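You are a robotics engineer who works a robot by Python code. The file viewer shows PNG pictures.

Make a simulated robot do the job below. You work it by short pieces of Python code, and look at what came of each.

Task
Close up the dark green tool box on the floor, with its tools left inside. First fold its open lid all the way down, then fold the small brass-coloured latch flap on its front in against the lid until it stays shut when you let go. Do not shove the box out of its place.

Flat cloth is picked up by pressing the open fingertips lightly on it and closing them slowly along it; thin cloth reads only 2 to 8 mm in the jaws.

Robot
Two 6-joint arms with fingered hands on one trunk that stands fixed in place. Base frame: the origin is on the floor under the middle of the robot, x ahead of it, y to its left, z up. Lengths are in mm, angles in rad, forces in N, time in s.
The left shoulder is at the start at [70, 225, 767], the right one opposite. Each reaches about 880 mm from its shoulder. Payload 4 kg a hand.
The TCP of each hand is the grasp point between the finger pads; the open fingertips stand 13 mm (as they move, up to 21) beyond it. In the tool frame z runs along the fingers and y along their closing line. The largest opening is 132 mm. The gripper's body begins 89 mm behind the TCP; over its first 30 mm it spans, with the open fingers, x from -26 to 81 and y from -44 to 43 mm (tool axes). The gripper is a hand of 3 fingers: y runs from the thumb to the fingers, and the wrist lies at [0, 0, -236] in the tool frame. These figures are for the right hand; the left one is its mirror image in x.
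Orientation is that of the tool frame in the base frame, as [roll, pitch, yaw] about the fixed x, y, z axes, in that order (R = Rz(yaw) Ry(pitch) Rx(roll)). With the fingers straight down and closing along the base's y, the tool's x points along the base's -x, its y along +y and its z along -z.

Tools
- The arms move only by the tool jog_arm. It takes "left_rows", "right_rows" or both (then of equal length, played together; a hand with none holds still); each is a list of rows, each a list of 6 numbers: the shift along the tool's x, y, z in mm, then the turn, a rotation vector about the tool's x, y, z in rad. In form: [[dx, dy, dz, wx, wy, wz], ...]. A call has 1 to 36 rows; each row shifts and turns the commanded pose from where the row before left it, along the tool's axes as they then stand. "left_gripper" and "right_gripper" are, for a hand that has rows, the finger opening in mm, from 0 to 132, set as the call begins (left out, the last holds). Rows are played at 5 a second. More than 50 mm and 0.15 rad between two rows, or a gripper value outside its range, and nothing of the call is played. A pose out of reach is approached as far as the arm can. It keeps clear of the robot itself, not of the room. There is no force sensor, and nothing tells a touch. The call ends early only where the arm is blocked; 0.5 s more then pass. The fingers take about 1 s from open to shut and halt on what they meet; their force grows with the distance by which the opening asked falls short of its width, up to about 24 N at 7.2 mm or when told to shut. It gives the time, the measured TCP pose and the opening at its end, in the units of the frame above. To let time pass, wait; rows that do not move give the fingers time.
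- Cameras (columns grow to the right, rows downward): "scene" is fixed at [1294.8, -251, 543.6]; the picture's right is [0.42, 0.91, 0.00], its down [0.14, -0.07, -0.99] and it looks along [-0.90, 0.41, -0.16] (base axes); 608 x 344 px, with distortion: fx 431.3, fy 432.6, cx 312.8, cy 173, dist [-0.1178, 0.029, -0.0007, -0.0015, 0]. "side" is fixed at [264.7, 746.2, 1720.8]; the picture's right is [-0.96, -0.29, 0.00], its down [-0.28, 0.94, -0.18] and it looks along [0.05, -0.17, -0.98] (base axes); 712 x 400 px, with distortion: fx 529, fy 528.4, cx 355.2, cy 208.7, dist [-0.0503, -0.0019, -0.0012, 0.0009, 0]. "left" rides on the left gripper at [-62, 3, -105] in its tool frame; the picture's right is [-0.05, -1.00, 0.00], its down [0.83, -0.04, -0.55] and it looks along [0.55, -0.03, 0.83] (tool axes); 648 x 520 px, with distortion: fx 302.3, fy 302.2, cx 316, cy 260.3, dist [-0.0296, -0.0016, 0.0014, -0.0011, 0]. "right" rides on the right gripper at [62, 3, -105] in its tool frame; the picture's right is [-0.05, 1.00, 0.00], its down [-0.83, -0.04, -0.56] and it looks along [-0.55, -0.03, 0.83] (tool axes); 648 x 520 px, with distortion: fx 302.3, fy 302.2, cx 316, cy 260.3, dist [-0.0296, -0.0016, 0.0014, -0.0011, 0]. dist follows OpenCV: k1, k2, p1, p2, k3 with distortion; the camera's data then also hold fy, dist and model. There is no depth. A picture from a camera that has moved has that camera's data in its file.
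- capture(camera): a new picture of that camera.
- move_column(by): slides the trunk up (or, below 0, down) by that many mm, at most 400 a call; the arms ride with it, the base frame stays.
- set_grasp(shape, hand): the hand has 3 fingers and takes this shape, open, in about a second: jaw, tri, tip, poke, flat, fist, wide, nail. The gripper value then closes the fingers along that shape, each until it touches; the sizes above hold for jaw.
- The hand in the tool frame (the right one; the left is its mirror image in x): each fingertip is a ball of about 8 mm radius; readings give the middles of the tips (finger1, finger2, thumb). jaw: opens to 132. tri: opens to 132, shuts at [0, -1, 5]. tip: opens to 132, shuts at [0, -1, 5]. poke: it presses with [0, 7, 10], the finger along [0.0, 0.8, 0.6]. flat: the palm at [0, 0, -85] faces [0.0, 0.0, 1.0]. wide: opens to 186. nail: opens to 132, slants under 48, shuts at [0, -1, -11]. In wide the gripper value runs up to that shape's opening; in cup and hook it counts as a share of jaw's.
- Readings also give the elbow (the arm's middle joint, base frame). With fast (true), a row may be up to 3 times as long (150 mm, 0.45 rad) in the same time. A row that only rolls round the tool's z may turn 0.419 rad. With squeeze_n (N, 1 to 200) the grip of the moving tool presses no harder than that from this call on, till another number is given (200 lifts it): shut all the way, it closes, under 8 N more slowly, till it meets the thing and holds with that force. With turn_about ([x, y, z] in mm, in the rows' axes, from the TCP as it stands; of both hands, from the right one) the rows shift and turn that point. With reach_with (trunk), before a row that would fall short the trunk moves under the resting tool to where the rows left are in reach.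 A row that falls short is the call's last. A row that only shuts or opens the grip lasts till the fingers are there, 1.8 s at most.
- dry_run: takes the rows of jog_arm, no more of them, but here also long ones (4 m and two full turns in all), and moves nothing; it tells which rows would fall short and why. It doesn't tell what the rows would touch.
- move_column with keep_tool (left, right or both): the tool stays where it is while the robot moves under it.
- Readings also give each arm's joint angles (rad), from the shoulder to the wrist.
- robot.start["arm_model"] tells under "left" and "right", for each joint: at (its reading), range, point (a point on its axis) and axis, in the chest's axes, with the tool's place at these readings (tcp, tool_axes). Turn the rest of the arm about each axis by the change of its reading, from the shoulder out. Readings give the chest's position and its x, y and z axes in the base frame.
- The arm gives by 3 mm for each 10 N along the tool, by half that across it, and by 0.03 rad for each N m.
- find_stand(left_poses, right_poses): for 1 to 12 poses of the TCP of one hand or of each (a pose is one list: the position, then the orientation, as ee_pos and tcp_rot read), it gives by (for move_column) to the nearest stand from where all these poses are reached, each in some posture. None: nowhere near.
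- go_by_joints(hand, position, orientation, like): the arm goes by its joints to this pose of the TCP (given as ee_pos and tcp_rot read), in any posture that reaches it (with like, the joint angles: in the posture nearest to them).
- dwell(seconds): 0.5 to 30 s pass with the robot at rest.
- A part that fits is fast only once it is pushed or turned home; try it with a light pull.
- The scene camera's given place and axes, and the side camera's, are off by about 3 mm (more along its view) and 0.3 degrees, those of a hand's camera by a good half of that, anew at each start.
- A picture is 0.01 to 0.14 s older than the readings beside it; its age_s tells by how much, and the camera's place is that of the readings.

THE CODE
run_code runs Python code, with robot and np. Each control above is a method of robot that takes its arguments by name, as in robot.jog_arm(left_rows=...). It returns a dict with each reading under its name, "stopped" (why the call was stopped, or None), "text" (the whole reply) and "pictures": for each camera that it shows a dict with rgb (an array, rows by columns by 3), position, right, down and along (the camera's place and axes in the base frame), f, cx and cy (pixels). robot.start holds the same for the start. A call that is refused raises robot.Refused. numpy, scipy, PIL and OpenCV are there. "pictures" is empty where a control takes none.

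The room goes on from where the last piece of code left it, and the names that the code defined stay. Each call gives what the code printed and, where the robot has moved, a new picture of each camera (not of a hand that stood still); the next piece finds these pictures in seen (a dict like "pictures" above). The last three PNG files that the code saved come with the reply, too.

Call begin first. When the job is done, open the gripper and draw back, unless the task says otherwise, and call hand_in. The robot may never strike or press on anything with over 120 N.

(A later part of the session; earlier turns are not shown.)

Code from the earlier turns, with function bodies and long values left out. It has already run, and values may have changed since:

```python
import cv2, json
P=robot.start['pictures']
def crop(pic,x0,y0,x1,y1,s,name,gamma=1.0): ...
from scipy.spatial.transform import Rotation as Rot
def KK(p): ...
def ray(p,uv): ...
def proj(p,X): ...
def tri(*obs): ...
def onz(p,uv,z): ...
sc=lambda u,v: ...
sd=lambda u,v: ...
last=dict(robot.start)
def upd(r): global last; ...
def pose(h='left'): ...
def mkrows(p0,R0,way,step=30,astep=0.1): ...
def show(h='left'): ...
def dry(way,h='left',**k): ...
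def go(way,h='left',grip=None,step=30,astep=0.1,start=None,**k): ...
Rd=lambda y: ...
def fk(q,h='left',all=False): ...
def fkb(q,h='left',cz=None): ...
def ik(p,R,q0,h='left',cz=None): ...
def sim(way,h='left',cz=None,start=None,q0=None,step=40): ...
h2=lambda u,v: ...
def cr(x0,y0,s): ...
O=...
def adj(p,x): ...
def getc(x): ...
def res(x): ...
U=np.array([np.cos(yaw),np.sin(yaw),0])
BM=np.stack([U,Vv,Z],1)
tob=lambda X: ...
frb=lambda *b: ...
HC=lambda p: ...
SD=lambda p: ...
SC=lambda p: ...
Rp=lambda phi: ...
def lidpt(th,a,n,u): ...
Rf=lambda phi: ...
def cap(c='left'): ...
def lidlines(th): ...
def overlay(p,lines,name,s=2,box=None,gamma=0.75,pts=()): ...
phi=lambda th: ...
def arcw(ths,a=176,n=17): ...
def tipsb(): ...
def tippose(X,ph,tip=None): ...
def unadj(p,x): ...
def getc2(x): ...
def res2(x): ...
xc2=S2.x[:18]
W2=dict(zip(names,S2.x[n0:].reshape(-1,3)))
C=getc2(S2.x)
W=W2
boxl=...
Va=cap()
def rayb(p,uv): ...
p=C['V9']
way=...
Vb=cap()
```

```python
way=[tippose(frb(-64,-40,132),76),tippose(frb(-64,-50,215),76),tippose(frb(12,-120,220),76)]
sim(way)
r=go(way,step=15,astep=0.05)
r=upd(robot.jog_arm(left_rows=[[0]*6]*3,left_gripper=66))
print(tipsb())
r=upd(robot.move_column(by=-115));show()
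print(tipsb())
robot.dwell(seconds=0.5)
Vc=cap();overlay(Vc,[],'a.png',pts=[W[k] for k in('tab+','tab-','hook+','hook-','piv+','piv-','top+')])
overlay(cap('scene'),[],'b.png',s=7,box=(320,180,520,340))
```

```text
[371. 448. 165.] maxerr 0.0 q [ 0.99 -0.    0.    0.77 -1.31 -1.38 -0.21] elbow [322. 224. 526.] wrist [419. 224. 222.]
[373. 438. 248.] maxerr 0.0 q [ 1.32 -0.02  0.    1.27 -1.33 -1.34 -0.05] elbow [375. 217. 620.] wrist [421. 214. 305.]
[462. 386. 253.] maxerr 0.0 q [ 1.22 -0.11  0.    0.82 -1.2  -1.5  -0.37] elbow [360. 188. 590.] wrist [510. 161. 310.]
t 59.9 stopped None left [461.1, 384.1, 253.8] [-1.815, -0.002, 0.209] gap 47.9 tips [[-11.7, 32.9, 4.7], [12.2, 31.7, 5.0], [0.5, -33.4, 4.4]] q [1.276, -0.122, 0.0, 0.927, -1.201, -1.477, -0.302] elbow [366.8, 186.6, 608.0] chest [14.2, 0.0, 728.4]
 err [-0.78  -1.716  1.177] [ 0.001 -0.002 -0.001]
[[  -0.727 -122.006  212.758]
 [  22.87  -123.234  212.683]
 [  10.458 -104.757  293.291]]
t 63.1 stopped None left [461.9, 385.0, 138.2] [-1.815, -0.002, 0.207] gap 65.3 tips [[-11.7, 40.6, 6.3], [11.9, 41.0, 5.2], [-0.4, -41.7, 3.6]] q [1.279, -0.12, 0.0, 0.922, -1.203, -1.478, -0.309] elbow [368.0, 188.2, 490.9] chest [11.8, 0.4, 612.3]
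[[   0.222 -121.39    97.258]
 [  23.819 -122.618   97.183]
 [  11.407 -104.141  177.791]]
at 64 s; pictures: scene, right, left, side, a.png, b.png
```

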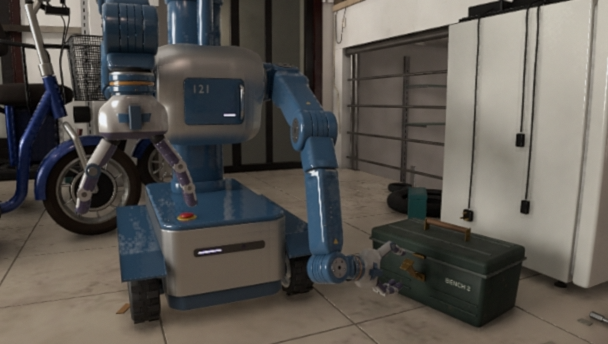

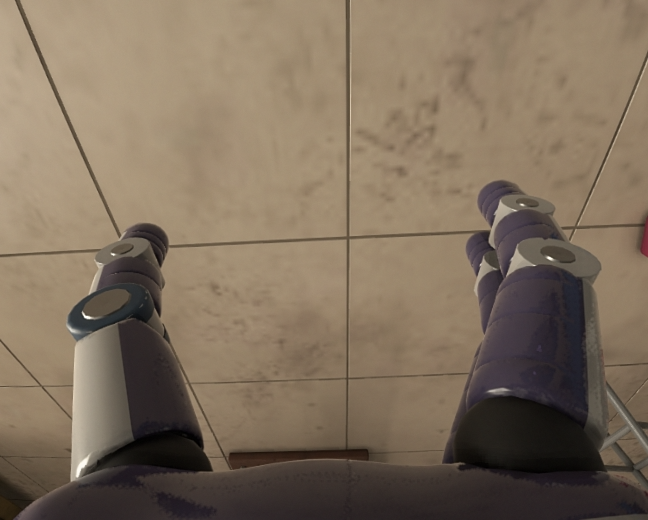

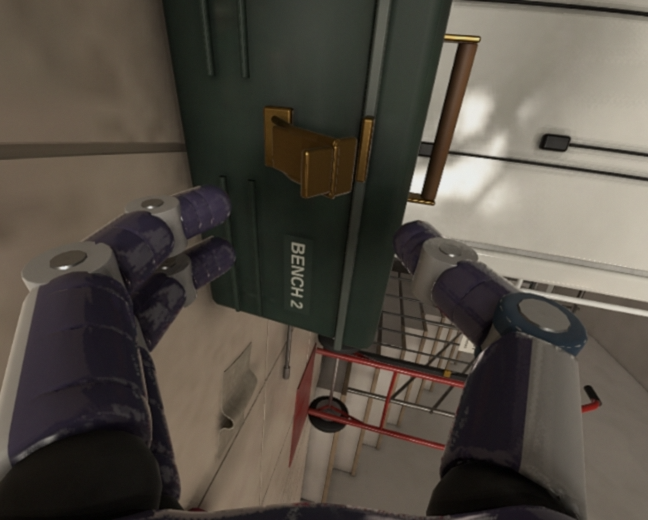

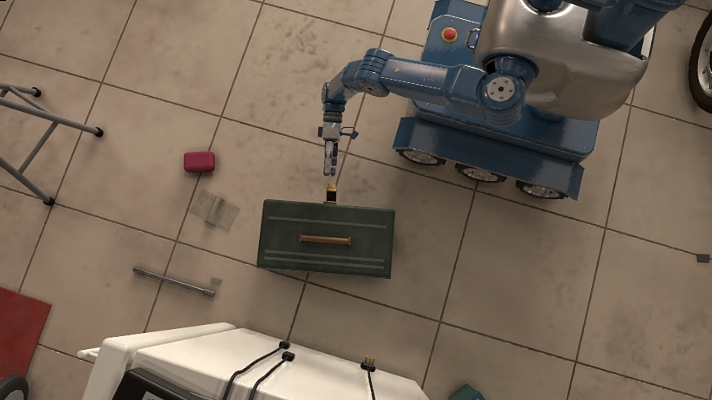

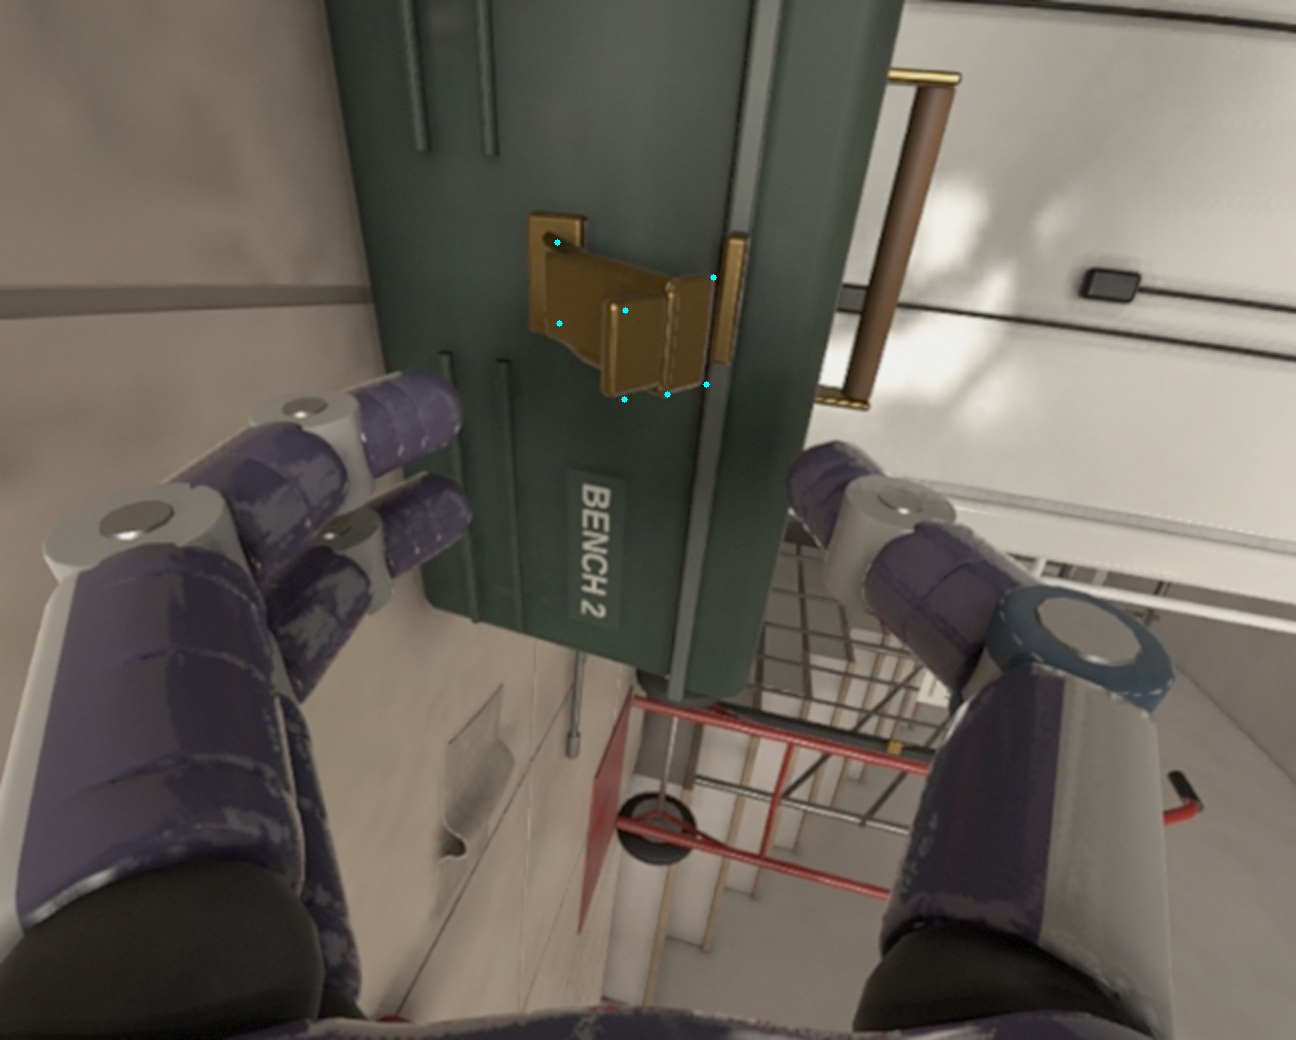

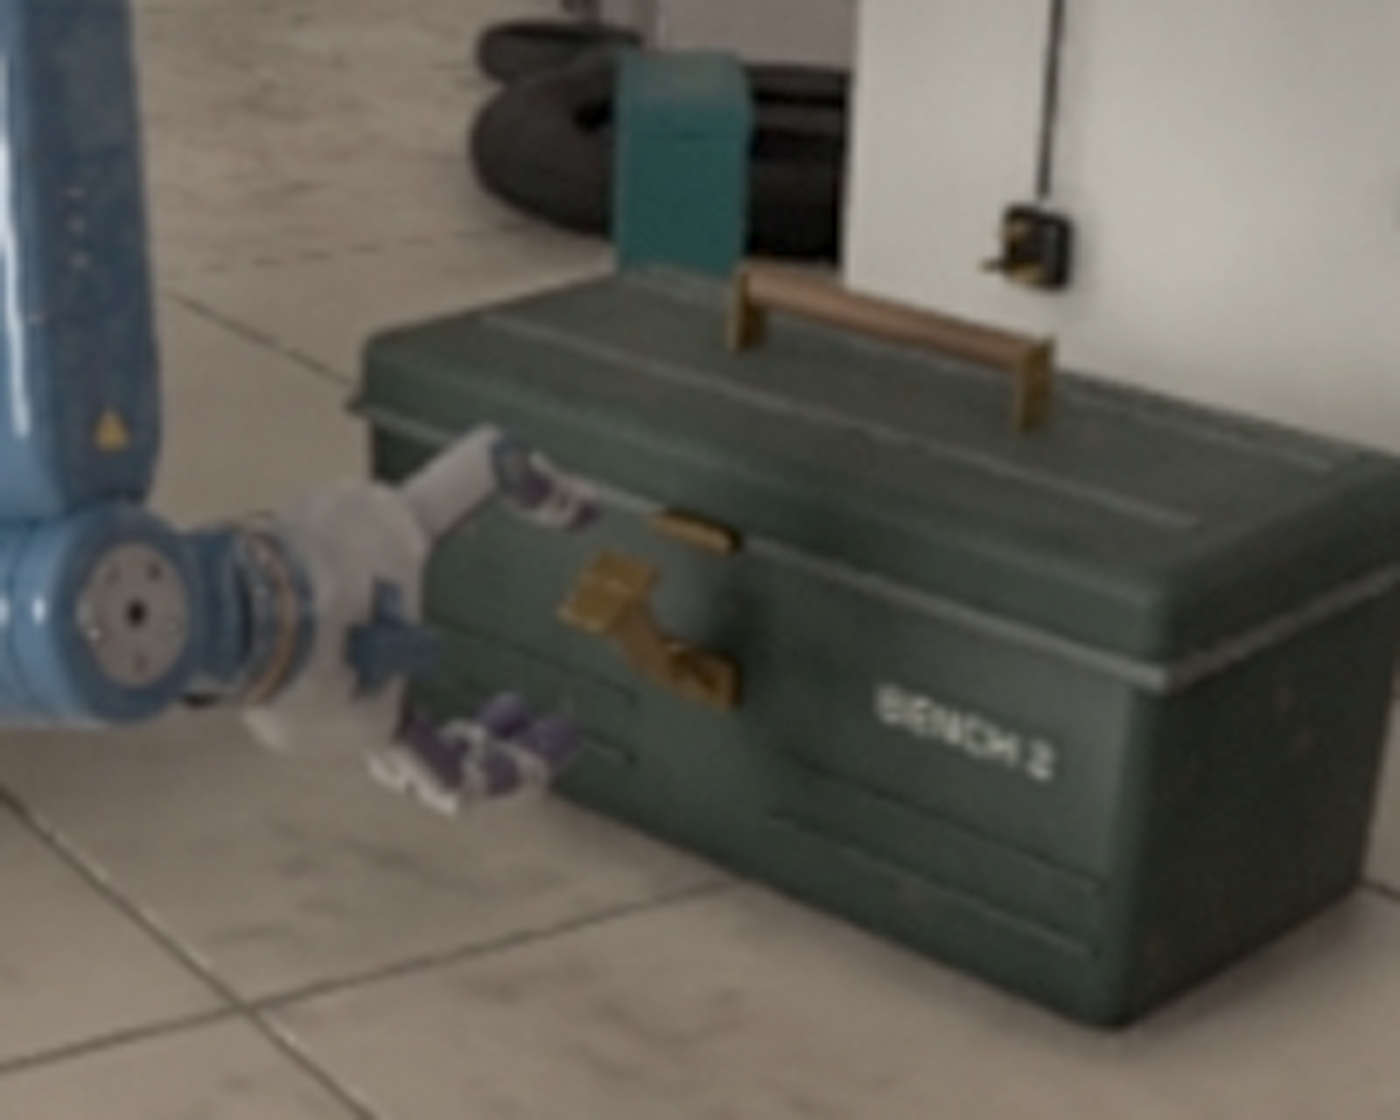

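```python
ex={'tab+':h2(611,393),'tab-':h2(612,308),'hook+':h2(704,384),'hook-':h2(711,277),'top+':h2(665,393),'piv-':h2(549,238),'plate-':h2(584,221)}
for k,uv in ex.items():
    X,e=tri((Vc,uv),*[(C[c],q) for c,q in O[k].items()]);W[k]=X;print(k,np.round(tob(X),1),e)
PV,PZ=-15.,85.5
def flappt(al,out,rr,u=0):
    t=np.radians(al);return frb(u,PV-out*np.cos(t)-rr*np.sin(t),PZ-out*np.sin(t)+rr*np.cos(t))
TIP=np.array([-11.7,40.6,6.0])
way=[tippose(flappt(42,34,52,-1),76),tippose(flappt(40,22,52,-1),76)]+[tippose(flappt(al,19,52,-1),76) for al in (39,35,30,25,20,14)]
sim(way[::2])
r=go(way[:1],step=10)
r=go(way[1:],step=2.5)
print(tipsb(),tob(flappt(14,19,52,-1)))
def flappts(al):
    Rr=Rot.from_rotvec(U*np.radians(al-39));c=frb(0,PV,PZ)
    return [c+Rr.apply(W[k]-c) for k in('tab+','tab-','hook+','hook-','top+')]
Vd=cap();overlay(Vd,[],'a.png',s=5,box=(150,120,400,320),pts=flappts(14))
overlay(cap('scene'),[],'b.png',s=12,box=(370,230,460,310))
```

```text
tab+ [  9.3 -80.  123.8] [0.7, 0.2, 0.8, 0.6]
tab- [-12.1 -80.5 123.6] [1.1, 0.1, 0.6, 0.9]
hook+ [ 13.3 -54.9 143.7] [0.3, 0.3, 0.3, 0.3]
hook- [-15.3 -54.3 142.1] [0.2, 0.3, 0.4, 0.1]
top+ [ 13.  -66.8 134.8] [0.2, 0.4, 0.4, 0.1]
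piv- [-14.5 -16.1  83.8] [0.5, 0.3, 0.5, 0.5]
plate- [-19.4 -12.8  93.9] [0.5, 0.1, 0.1, 0.4]
[451. 430. 142.] maxerr 0.0 q [ 1.27 -0.04  0.    0.94 -1.27 -1.43 -0.32] elbow [367. 214. 489.] wrist [499. 206. 199.]
[448. 443. 155.] maxerr 0.0 q [ 1.33 -0.01  0.    1.03 -1.29 -1.41 -0.3 ] elbow [373. 221. 506.] wrist [496. 218. 212.]
[447. 448. 162.] maxerr 0.0 q [ 1.36 -0.    0.    1.07 -1.3  -1.4  -0.29] elbow [376. 224. 515.] wrist [495. 223. 219.]
[446. 454. 169.] maxerr 0.0 q [ 1.38  0.01  0.    1.11 -1.31 -1.39 -0.27] elbow [379. 228. 523.] wrist [494. 230. 226.]
t 64.9 stopped None left [450.7, 430.5, 142.0] [-1.816, -0.002, 0.207] gap 65.3 tips [[-11.7, 40.6, 6.3], [11.9, 41.0, 5.2], [-0.4, -41.7, 3.6]] q [1.323, -0.037, 0.0, 1.035, -1.276, -1.408, -0.26] elbow [375.1, 212.4, 503.6] chest [11.7, 0.4, 612.3]
 err [-0.362  0.105 -0.239] [-0.    -0.002 -0.003]
t 69.2 stopped None left [446.5, 458.8, 172.1] [-1.816, -0.002, 0.207] gap 64.8 tips [[-11.7, 40.6, 6.3], [11.9, 41.0, 5.2], [-0.4, -41.7, 3.6]] q [1.44, 0.017, 0.0, 1.206, -1.333, -1.368, -0.213] elbow [383.2, 230.2, 539.3] chest [11.8, 0.4, 612.3]
 err [ 1.485 -0.005 -0.104] [-0.    -0.002 -0.003]
[[  0.523 -46.042 131.162]
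 [ 24.12  -47.27  131.088]
 [ 11.709 -28.713 211.678]] [ -1.    -46.016 131.359]
at 69 s; pictures: scene, left, side, a.png, b.png
```

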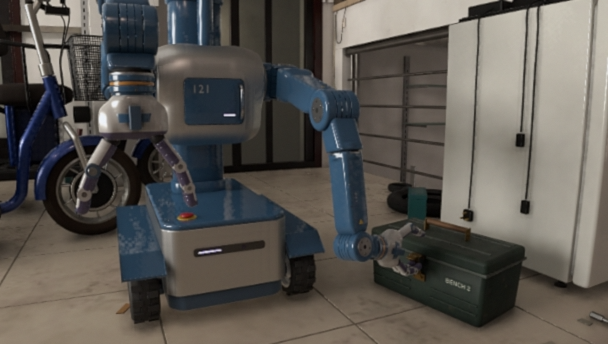

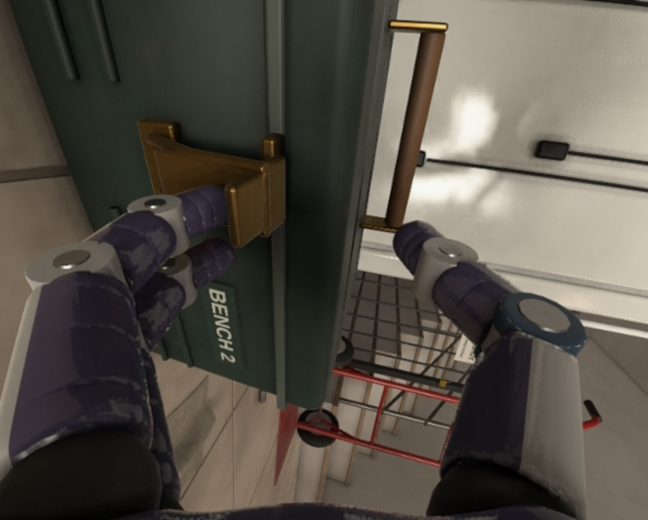

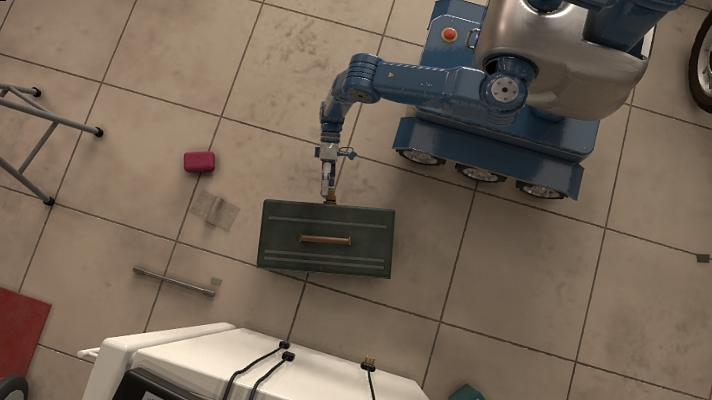

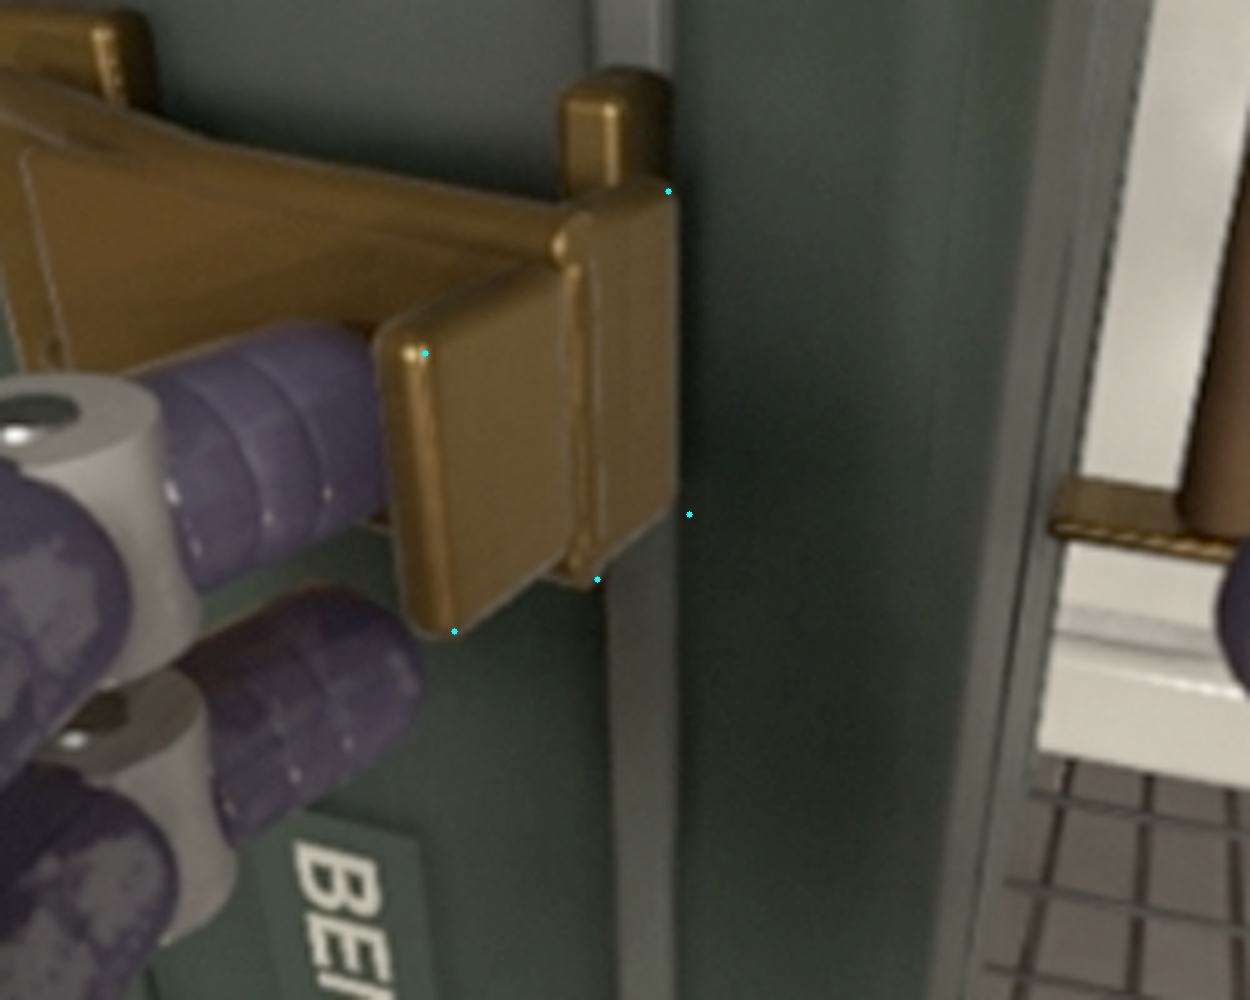

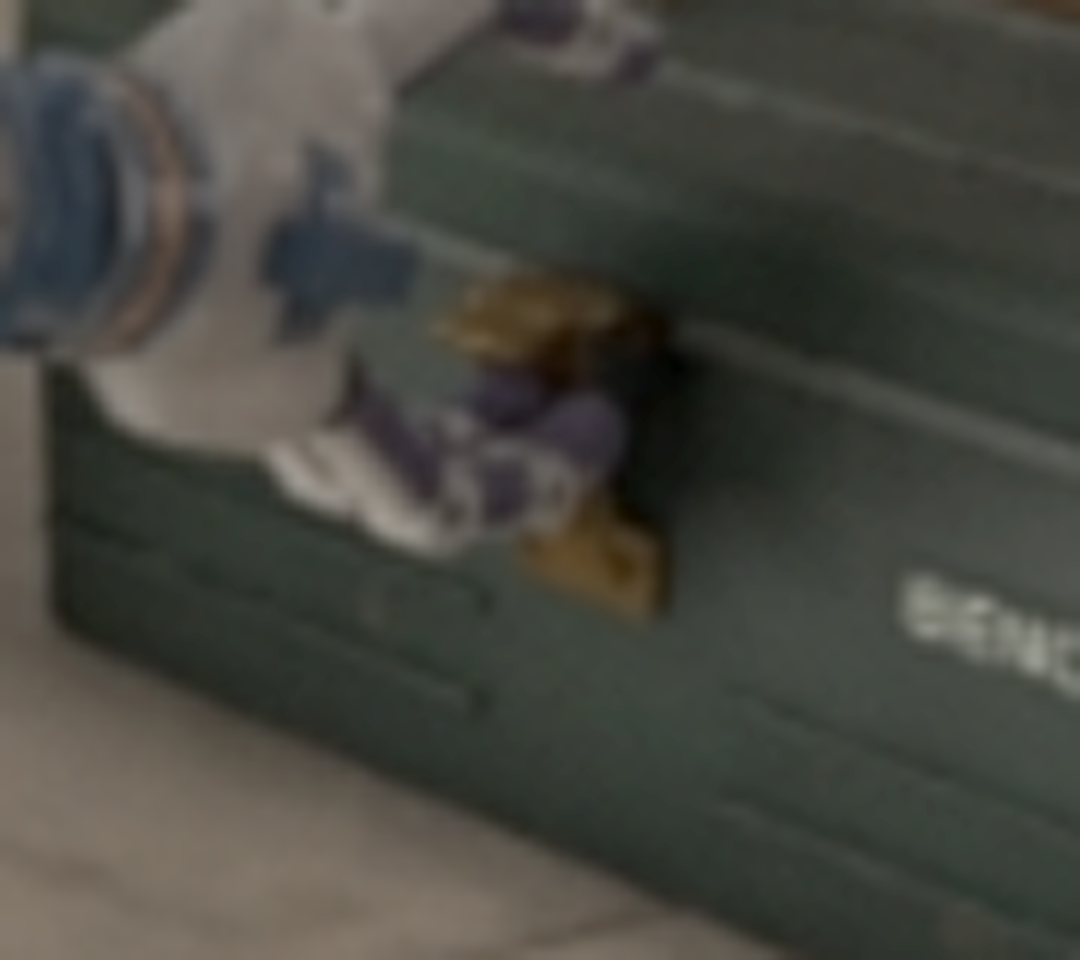

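```python
way=[tippose(flappt(al,19,52,0),76) for al in (10,6,3)]
r=go(way,step=1.5)
print(tipsb(),tob(flappt(3,19,52,0)))
Ve=cap();overlay(Ve,[],'a.png',s=5,box=(130,100,400,300),pts=flappts(3))
overlay(cap('scene'),boxl,'b.png',s=7,box=(340,180,540,340))
```

```text
t 71.2 stopped None left [443.7, 465.5, 176.0] [-1.816, -0.003, 0.217] gap 65.8 tips [[-11.8, 40.5, 6.0], [11.9, 41.0, 5.2], [-0.4, -41.7, 3.6]] q [1.457, 0.038, 0.0, 1.23, -1.344, -1.363, -0.209] elbow [387.2, 239.1, 545.9] chest [11.8, 0.4, 612.3]
 err [-0.353 -2.629 -1.28 ] [-0.    -0.003  0.007]
[[ -0.841 -39.289 135.22 ]
 [ 22.866 -40.014 135.   ]
 [ 10.189 -21.582 215.577]] [  0.    -36.695 136.434]
at 71 s; pictures: scene, left, side, a.png, b.png
```

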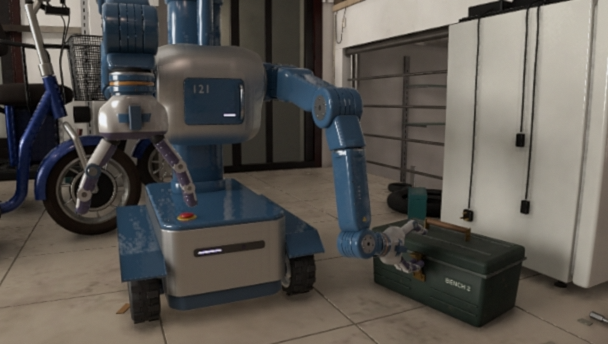

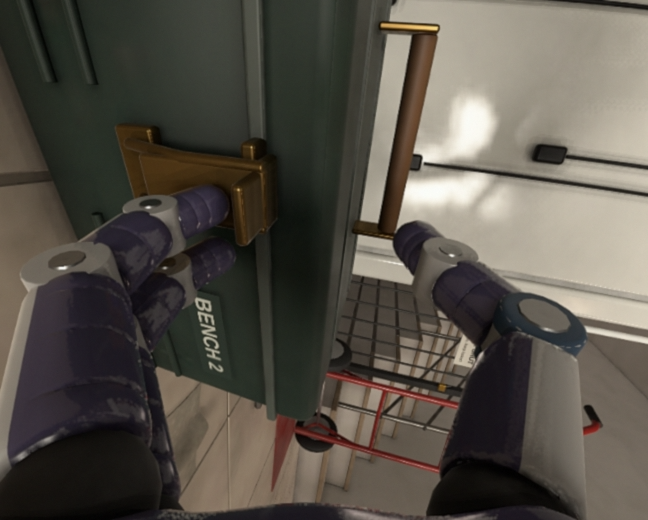

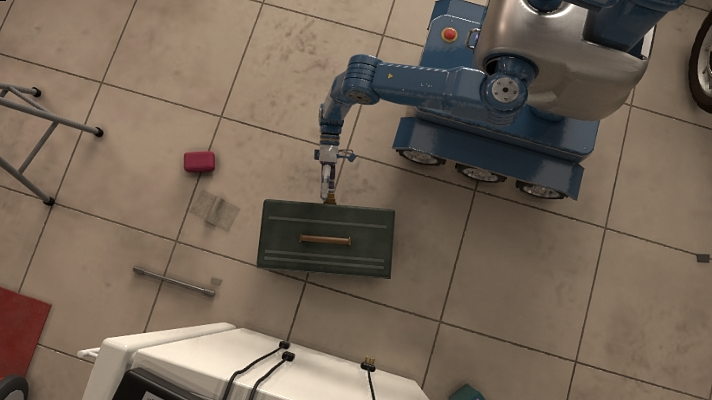

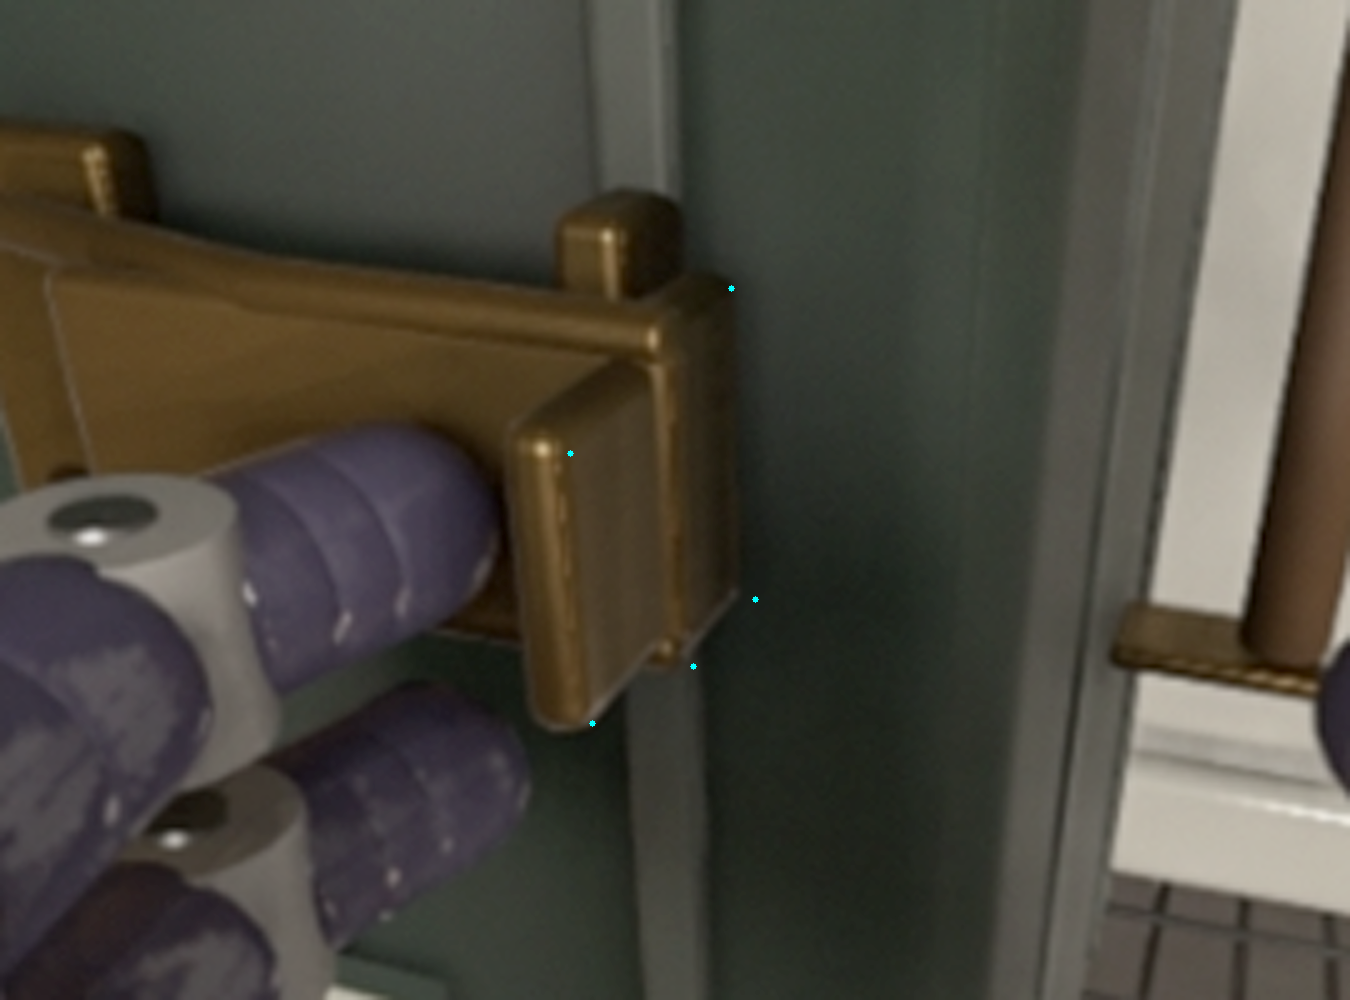

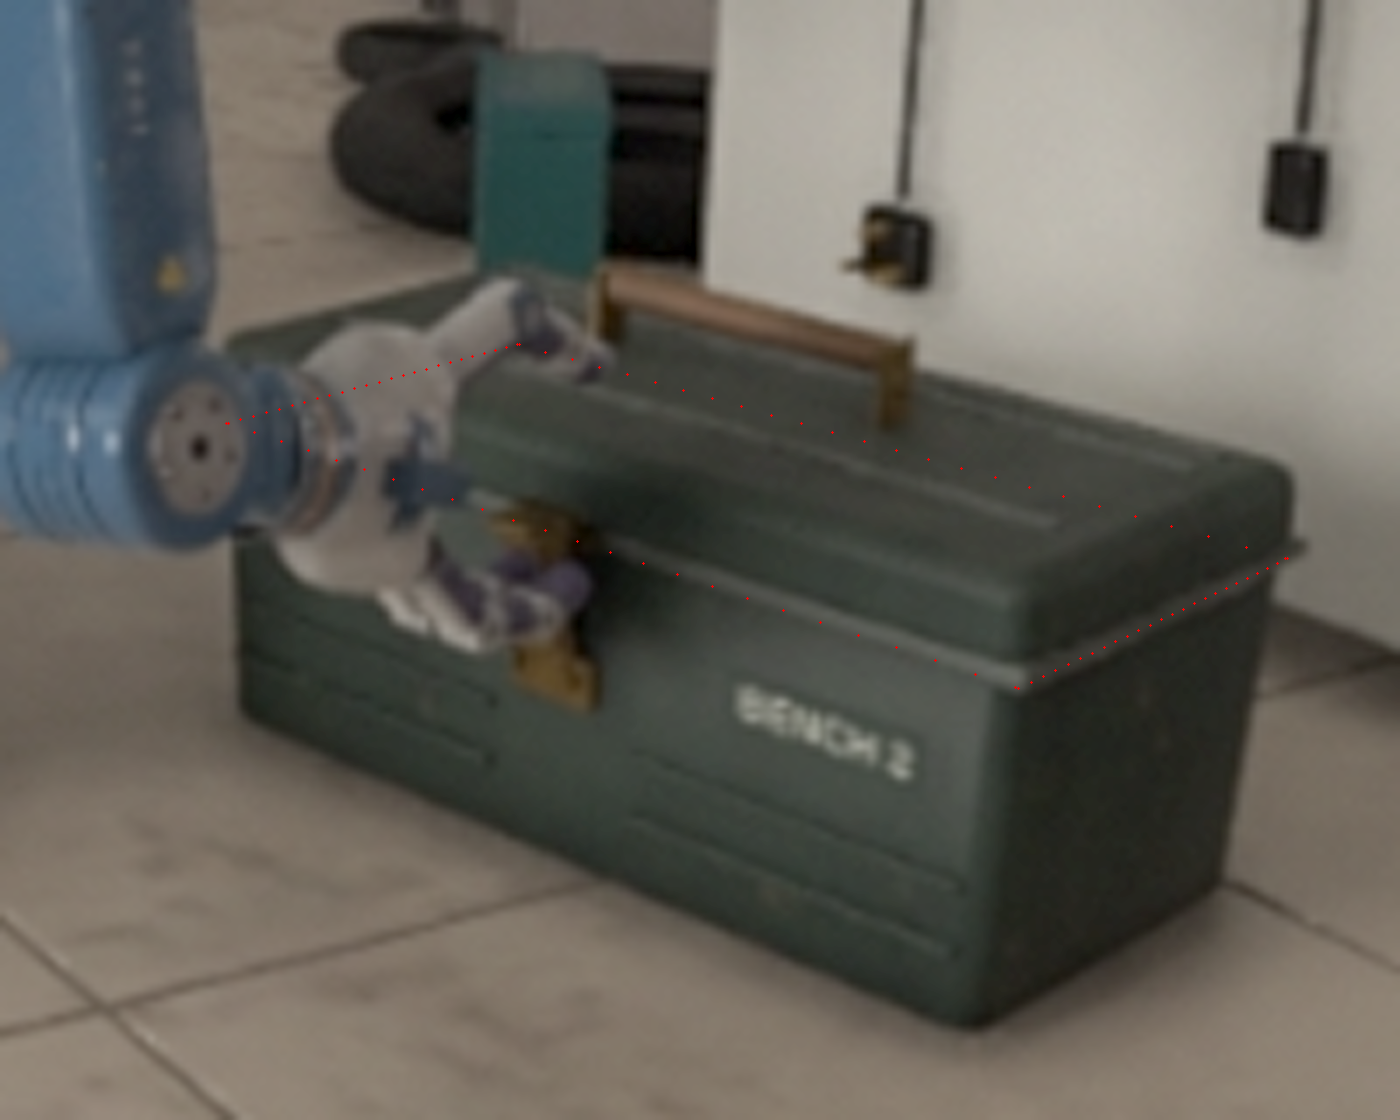

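```python
S0=P['scene']['rgb'].astype(np.float32).mean(2)
def boxshift():
    s=robot.capture(camera='scene')['pictures']['scene']['rgb'].astype(np.float32).mean(2)
    out=[]
    for (x0,y0,x1,y1) in((440,272,476,296),(466,305,522,332)):
        M=np.eye(2,3,dtype=np.float32)
        try:
            _,M=cv2.findTransformECC(S0[y0:y1,x0:x1],s[y0:y1,x0:x1],M,cv2.MOTION_TRANSLATION,(3,50,1e-4),None,1);out.append(np.round(M[:,2],2).tolist())
        except Exception as e: out.append(None)
    return out
def rel(dv,dz=0,du=0,n=2):
    p,R=pose();d=R.inv().apply(BM@np.array([du,dv,dz],float))/n
    r=upd(robot.jog_arm(left_rows=[[float(x) for x in d]+[0,0,0]]*n))
    print(r['stopped'],'tcp',np.round(tob(pose()[0]),1),'tip',np.round(tipsb()[0],1),last['left_fingertips'][0],'box px',boxshift())
print(boxshift())
rel(2.0,0.7)
Vf=cap();overlay(Vf,[],'a.png',s=5,box=(110,100,340,280),pts=flappts(3))
rel(2.0,0.7)
Vg=cap();overlay(Vg,[],'b.png',s=5,box=(110,100,340,280),pts=flappts(0))
```

```text
[[0.009999999776482582, 0.07999999821186066], [-0.23999999463558197, 0.05000000074505806]]
None tcp [ 10.7 -33.6 177.9] tip [ -1.8 -38.7 135. ] [-12.6, 42.8, 5.7] box px [[0.019999999552965164, 0.07000000029802322], [-0.25999999046325684, 0.05000000074505806]]
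None tcp [ 11.5 -31.4 178.5] tip [ -1.1 -36.7 135.7] [-12.6, 42.8, 5.7] box px [[0.5299999713897705, -0.05000000074505806], [0.12999999523162842, -0.1899999976158142]]
at 73 s; pictures: scene, side, a.png, b.png
```

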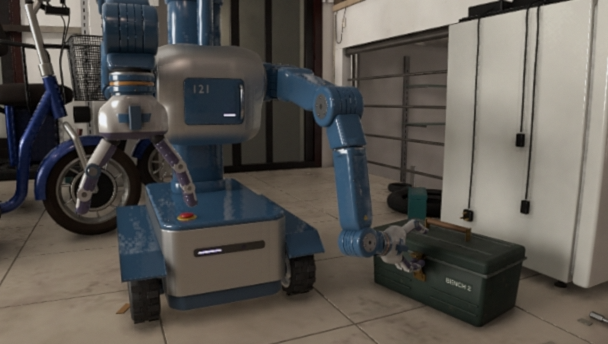

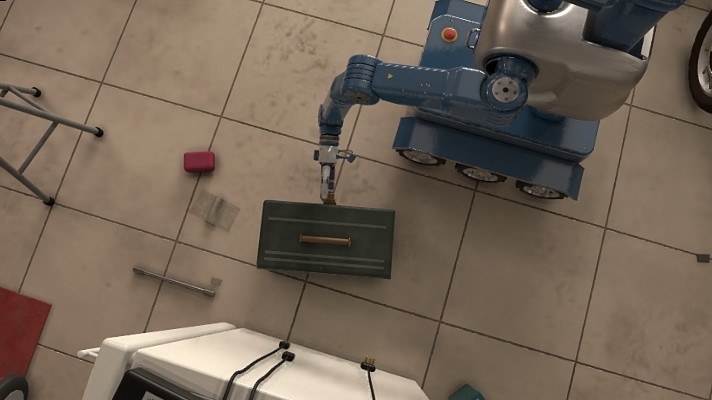

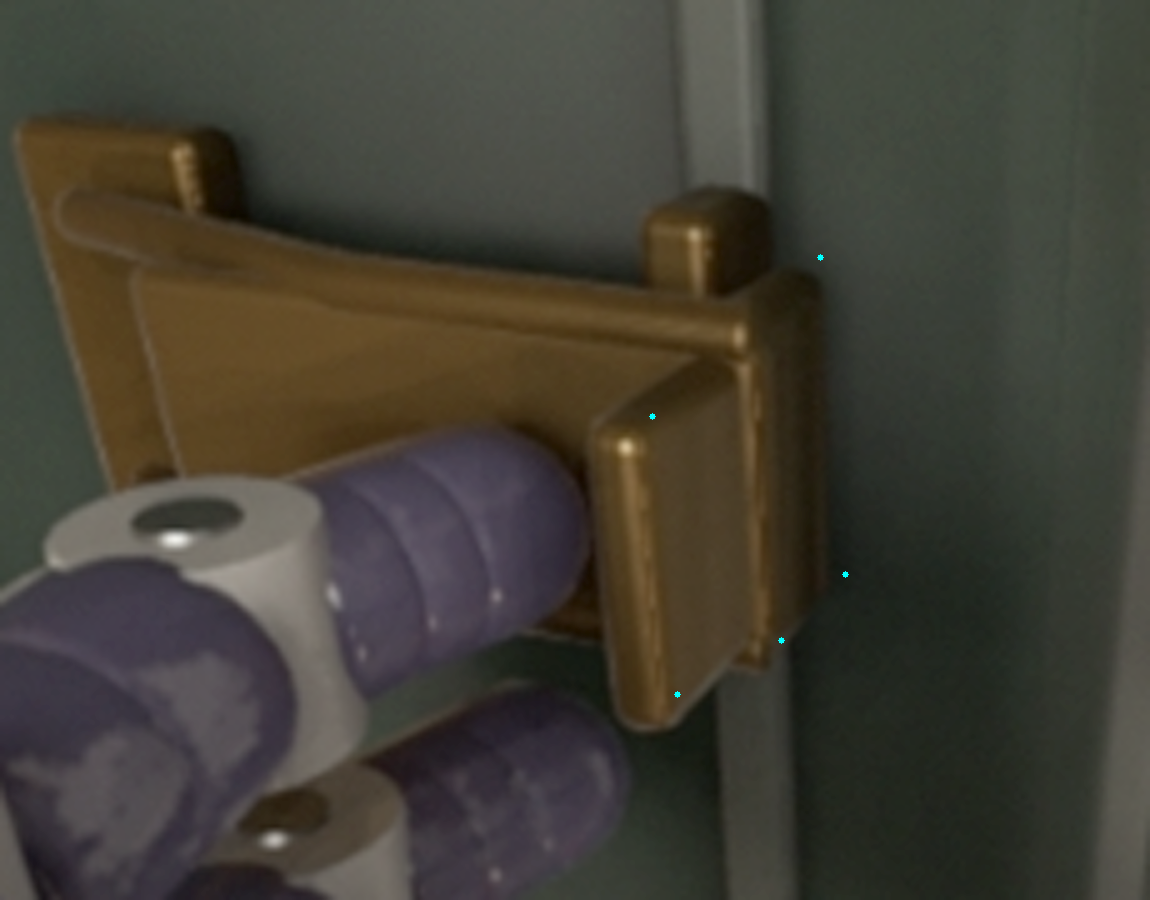

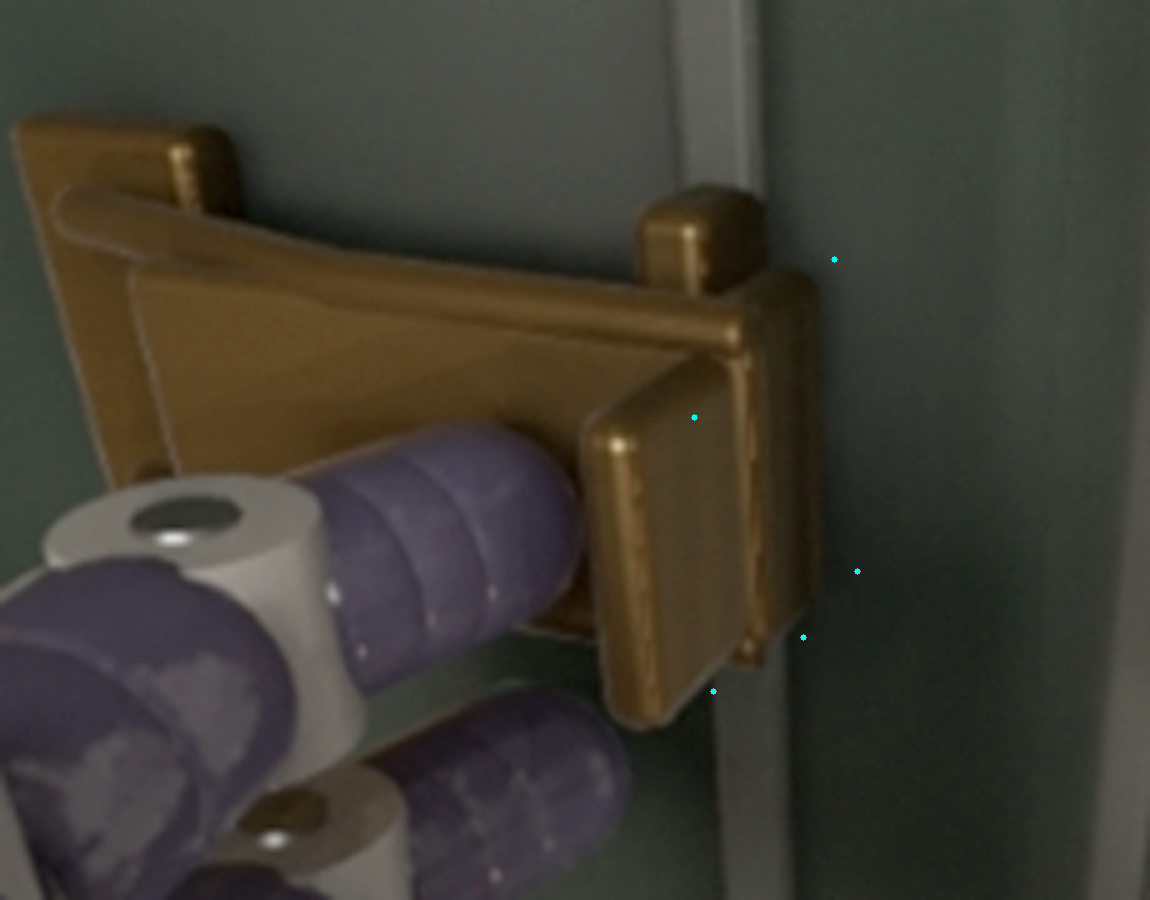

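```python
rel(-8,-3,n=4)
rel(-22,-4,n=4)
robot.dwell(seconds=2)
Vh=cap();overlay(Vh,[],'a.png',s=6,box=(150,80,350,260),pts=flappts(5))
overlay(cap('scene'),[],'b.png',s=12,box=(370,230,460,310))
print(boxshift())
```

```text
None tcp [  9.3 -36.2 175. ] tip [ -2.5 -40.3 134.6] [-11.8, 40.2, 5.9] box px [[0.5400000214576721, -0.05000000074505806], [0.14000000059604645, -0.1599999964237213]]
None tcp [ 10.4 -59.8 171.6] tip [ -2.2 -65.2 130.2] [-12.6, 41.5, 4.8] box px [[0.550000011920929, 0.009999999776482582], [0.10000000149011612, -0.20999999344348907]]
[[0.5799999833106995, 0.019999999552965164], [0.10999999940395355, -0.23000000417232513]]
at 77 s; pictures: scene, left, side, a.png, b.png
```

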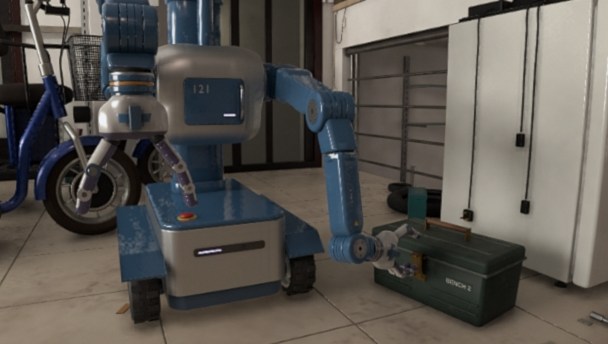

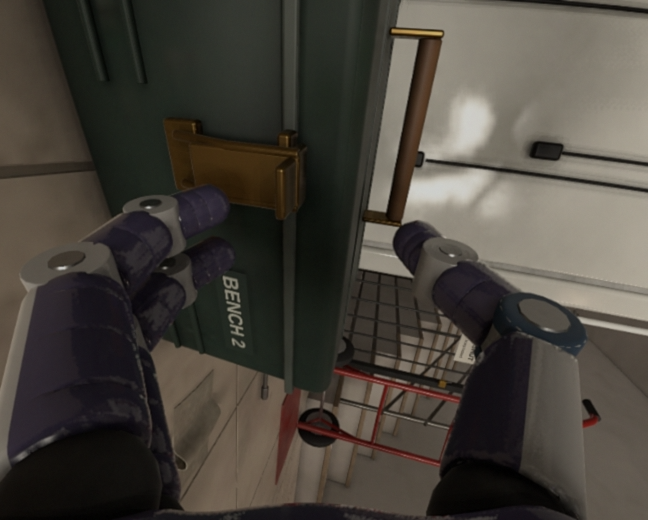

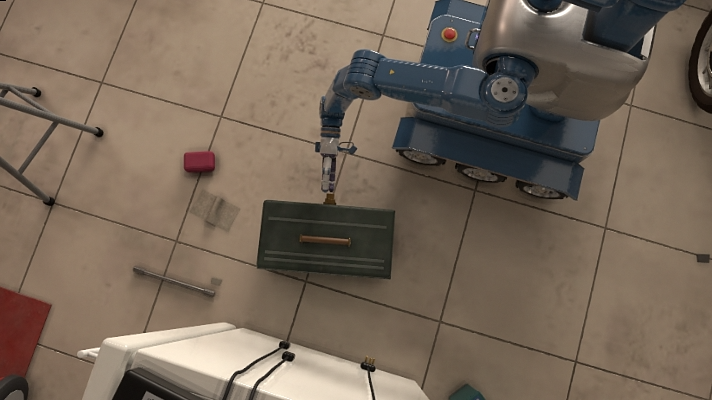

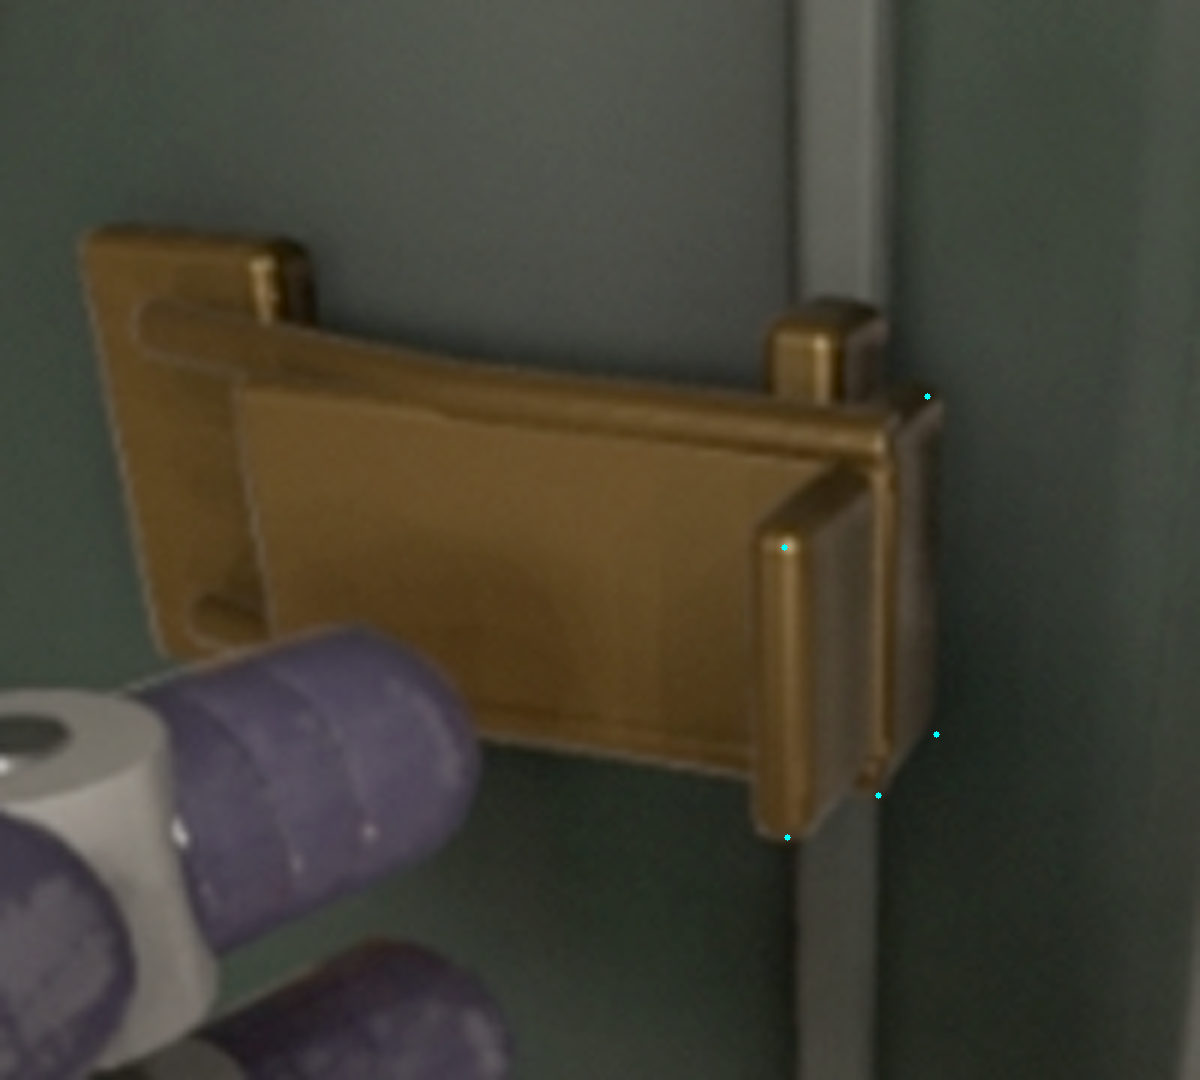

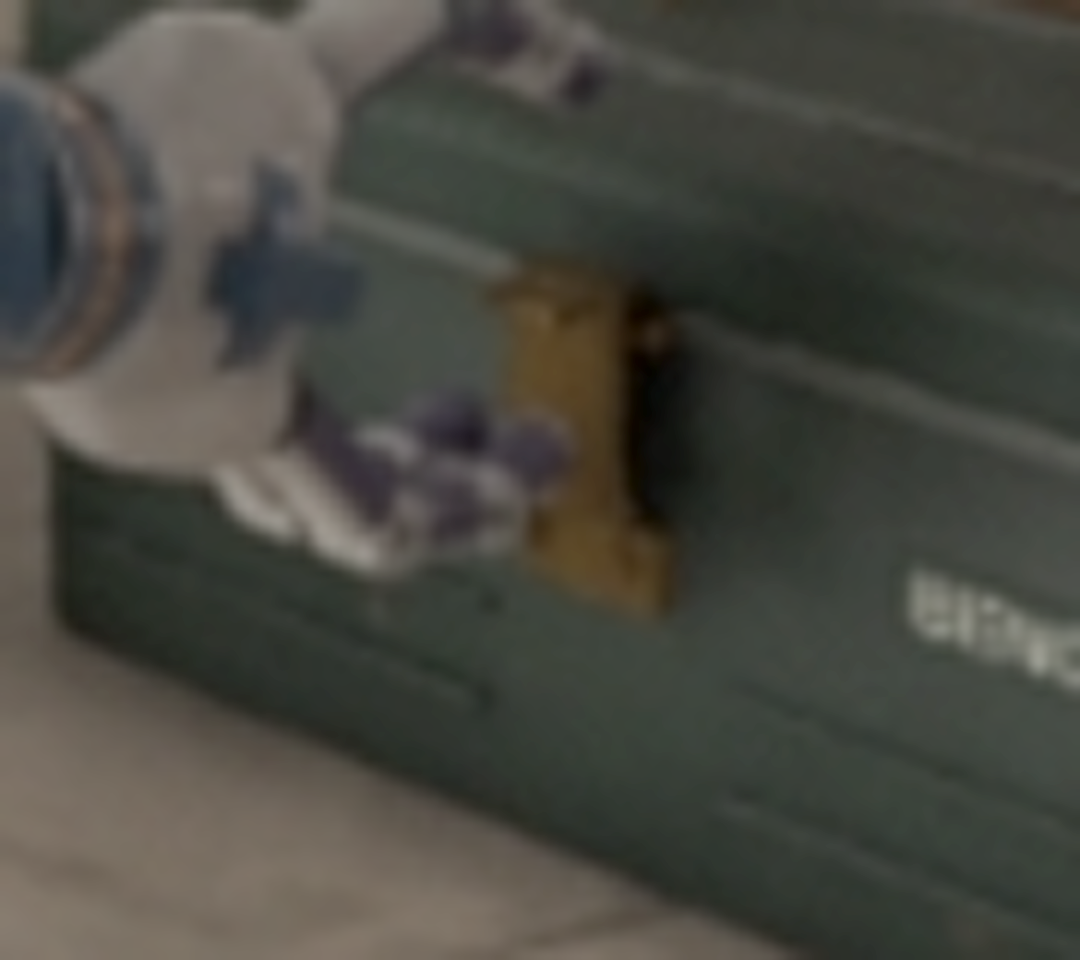

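```python
way=[tippose(frb(0,-100,135),76),tippose(frb(0,-100,215),76),(frb(-40,-60,250),Rf(35)),(frb(-45,-28,225),Rf(8))]
sim(way)
r=go(way,step=20,astep=0.08,grip=100)
robot.dwell(seconds=0.7)
Vi=cap();overlay(Vi,[],'a.png',s=2,pts=flappts(5))
uv=proj(Vi,frb(0,-22,130))[0].astype(int);bi=(uv[0]-70,uv[1]-80,uv[0]+70,uv[1]+70);print(bi,tob(Vi['position']))
overlay(Vi,[],'b.png',s=7,box=bi,gamma=0.6)
```

```text
[457. 406. 176.] maxerr 0.0 q [ 1.39 -0.09  0.    1.07 -1.22 -1.44 -0.3 ] elbow [378. 197. 525.] wrist [505. 182. 233.]
[457. 406. 256.] maxerr 0.0 q [ 1.66 -0.11  0.    1.38 -1.2  -1.41 -0.27] elbow [389. 191. 610.] wrist [505. 182. 313.]
[399. 431. 250.] maxerr 0.0 q [ 2.13  0.33  0.    1.97 -1.49 -0.78 -0.21] elbow [342. 328. 749.] wrist [427. 298. 444.]
[388. 461. 225.] maxerr 0.0 q [ 2.34  1.01  0.    1.93 -1.56 -0.74 -0.73] elbow [211. 498. 711.] wrist [394. 429. 459.]
t 81.8 stopped None left [387.7, 463.1, 224.6] [-3.004, 0.003, 0.206] gap 98.9 tips [[-11.9, 57.6, 5.0], [12.0, 56.8, 5.2], [0.0, -59.8, 4.6]] q [2.426, 1.127, 0.0, 1.965, -1.648, -0.836, -0.728] elbow [183.8, 511.4, 697.0] chest [11.8, 0.4, 612.3]
 err [ 0.082  2.183 -0.4  ] [-0.003  0.003 -0.004]
(np.int64(228), np.int64(148), np.int64(368), np.int64(298)) [-102.892  -41.617  326.396]
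at 82 s; pictures: scene, left, side, a.png, b.png
```

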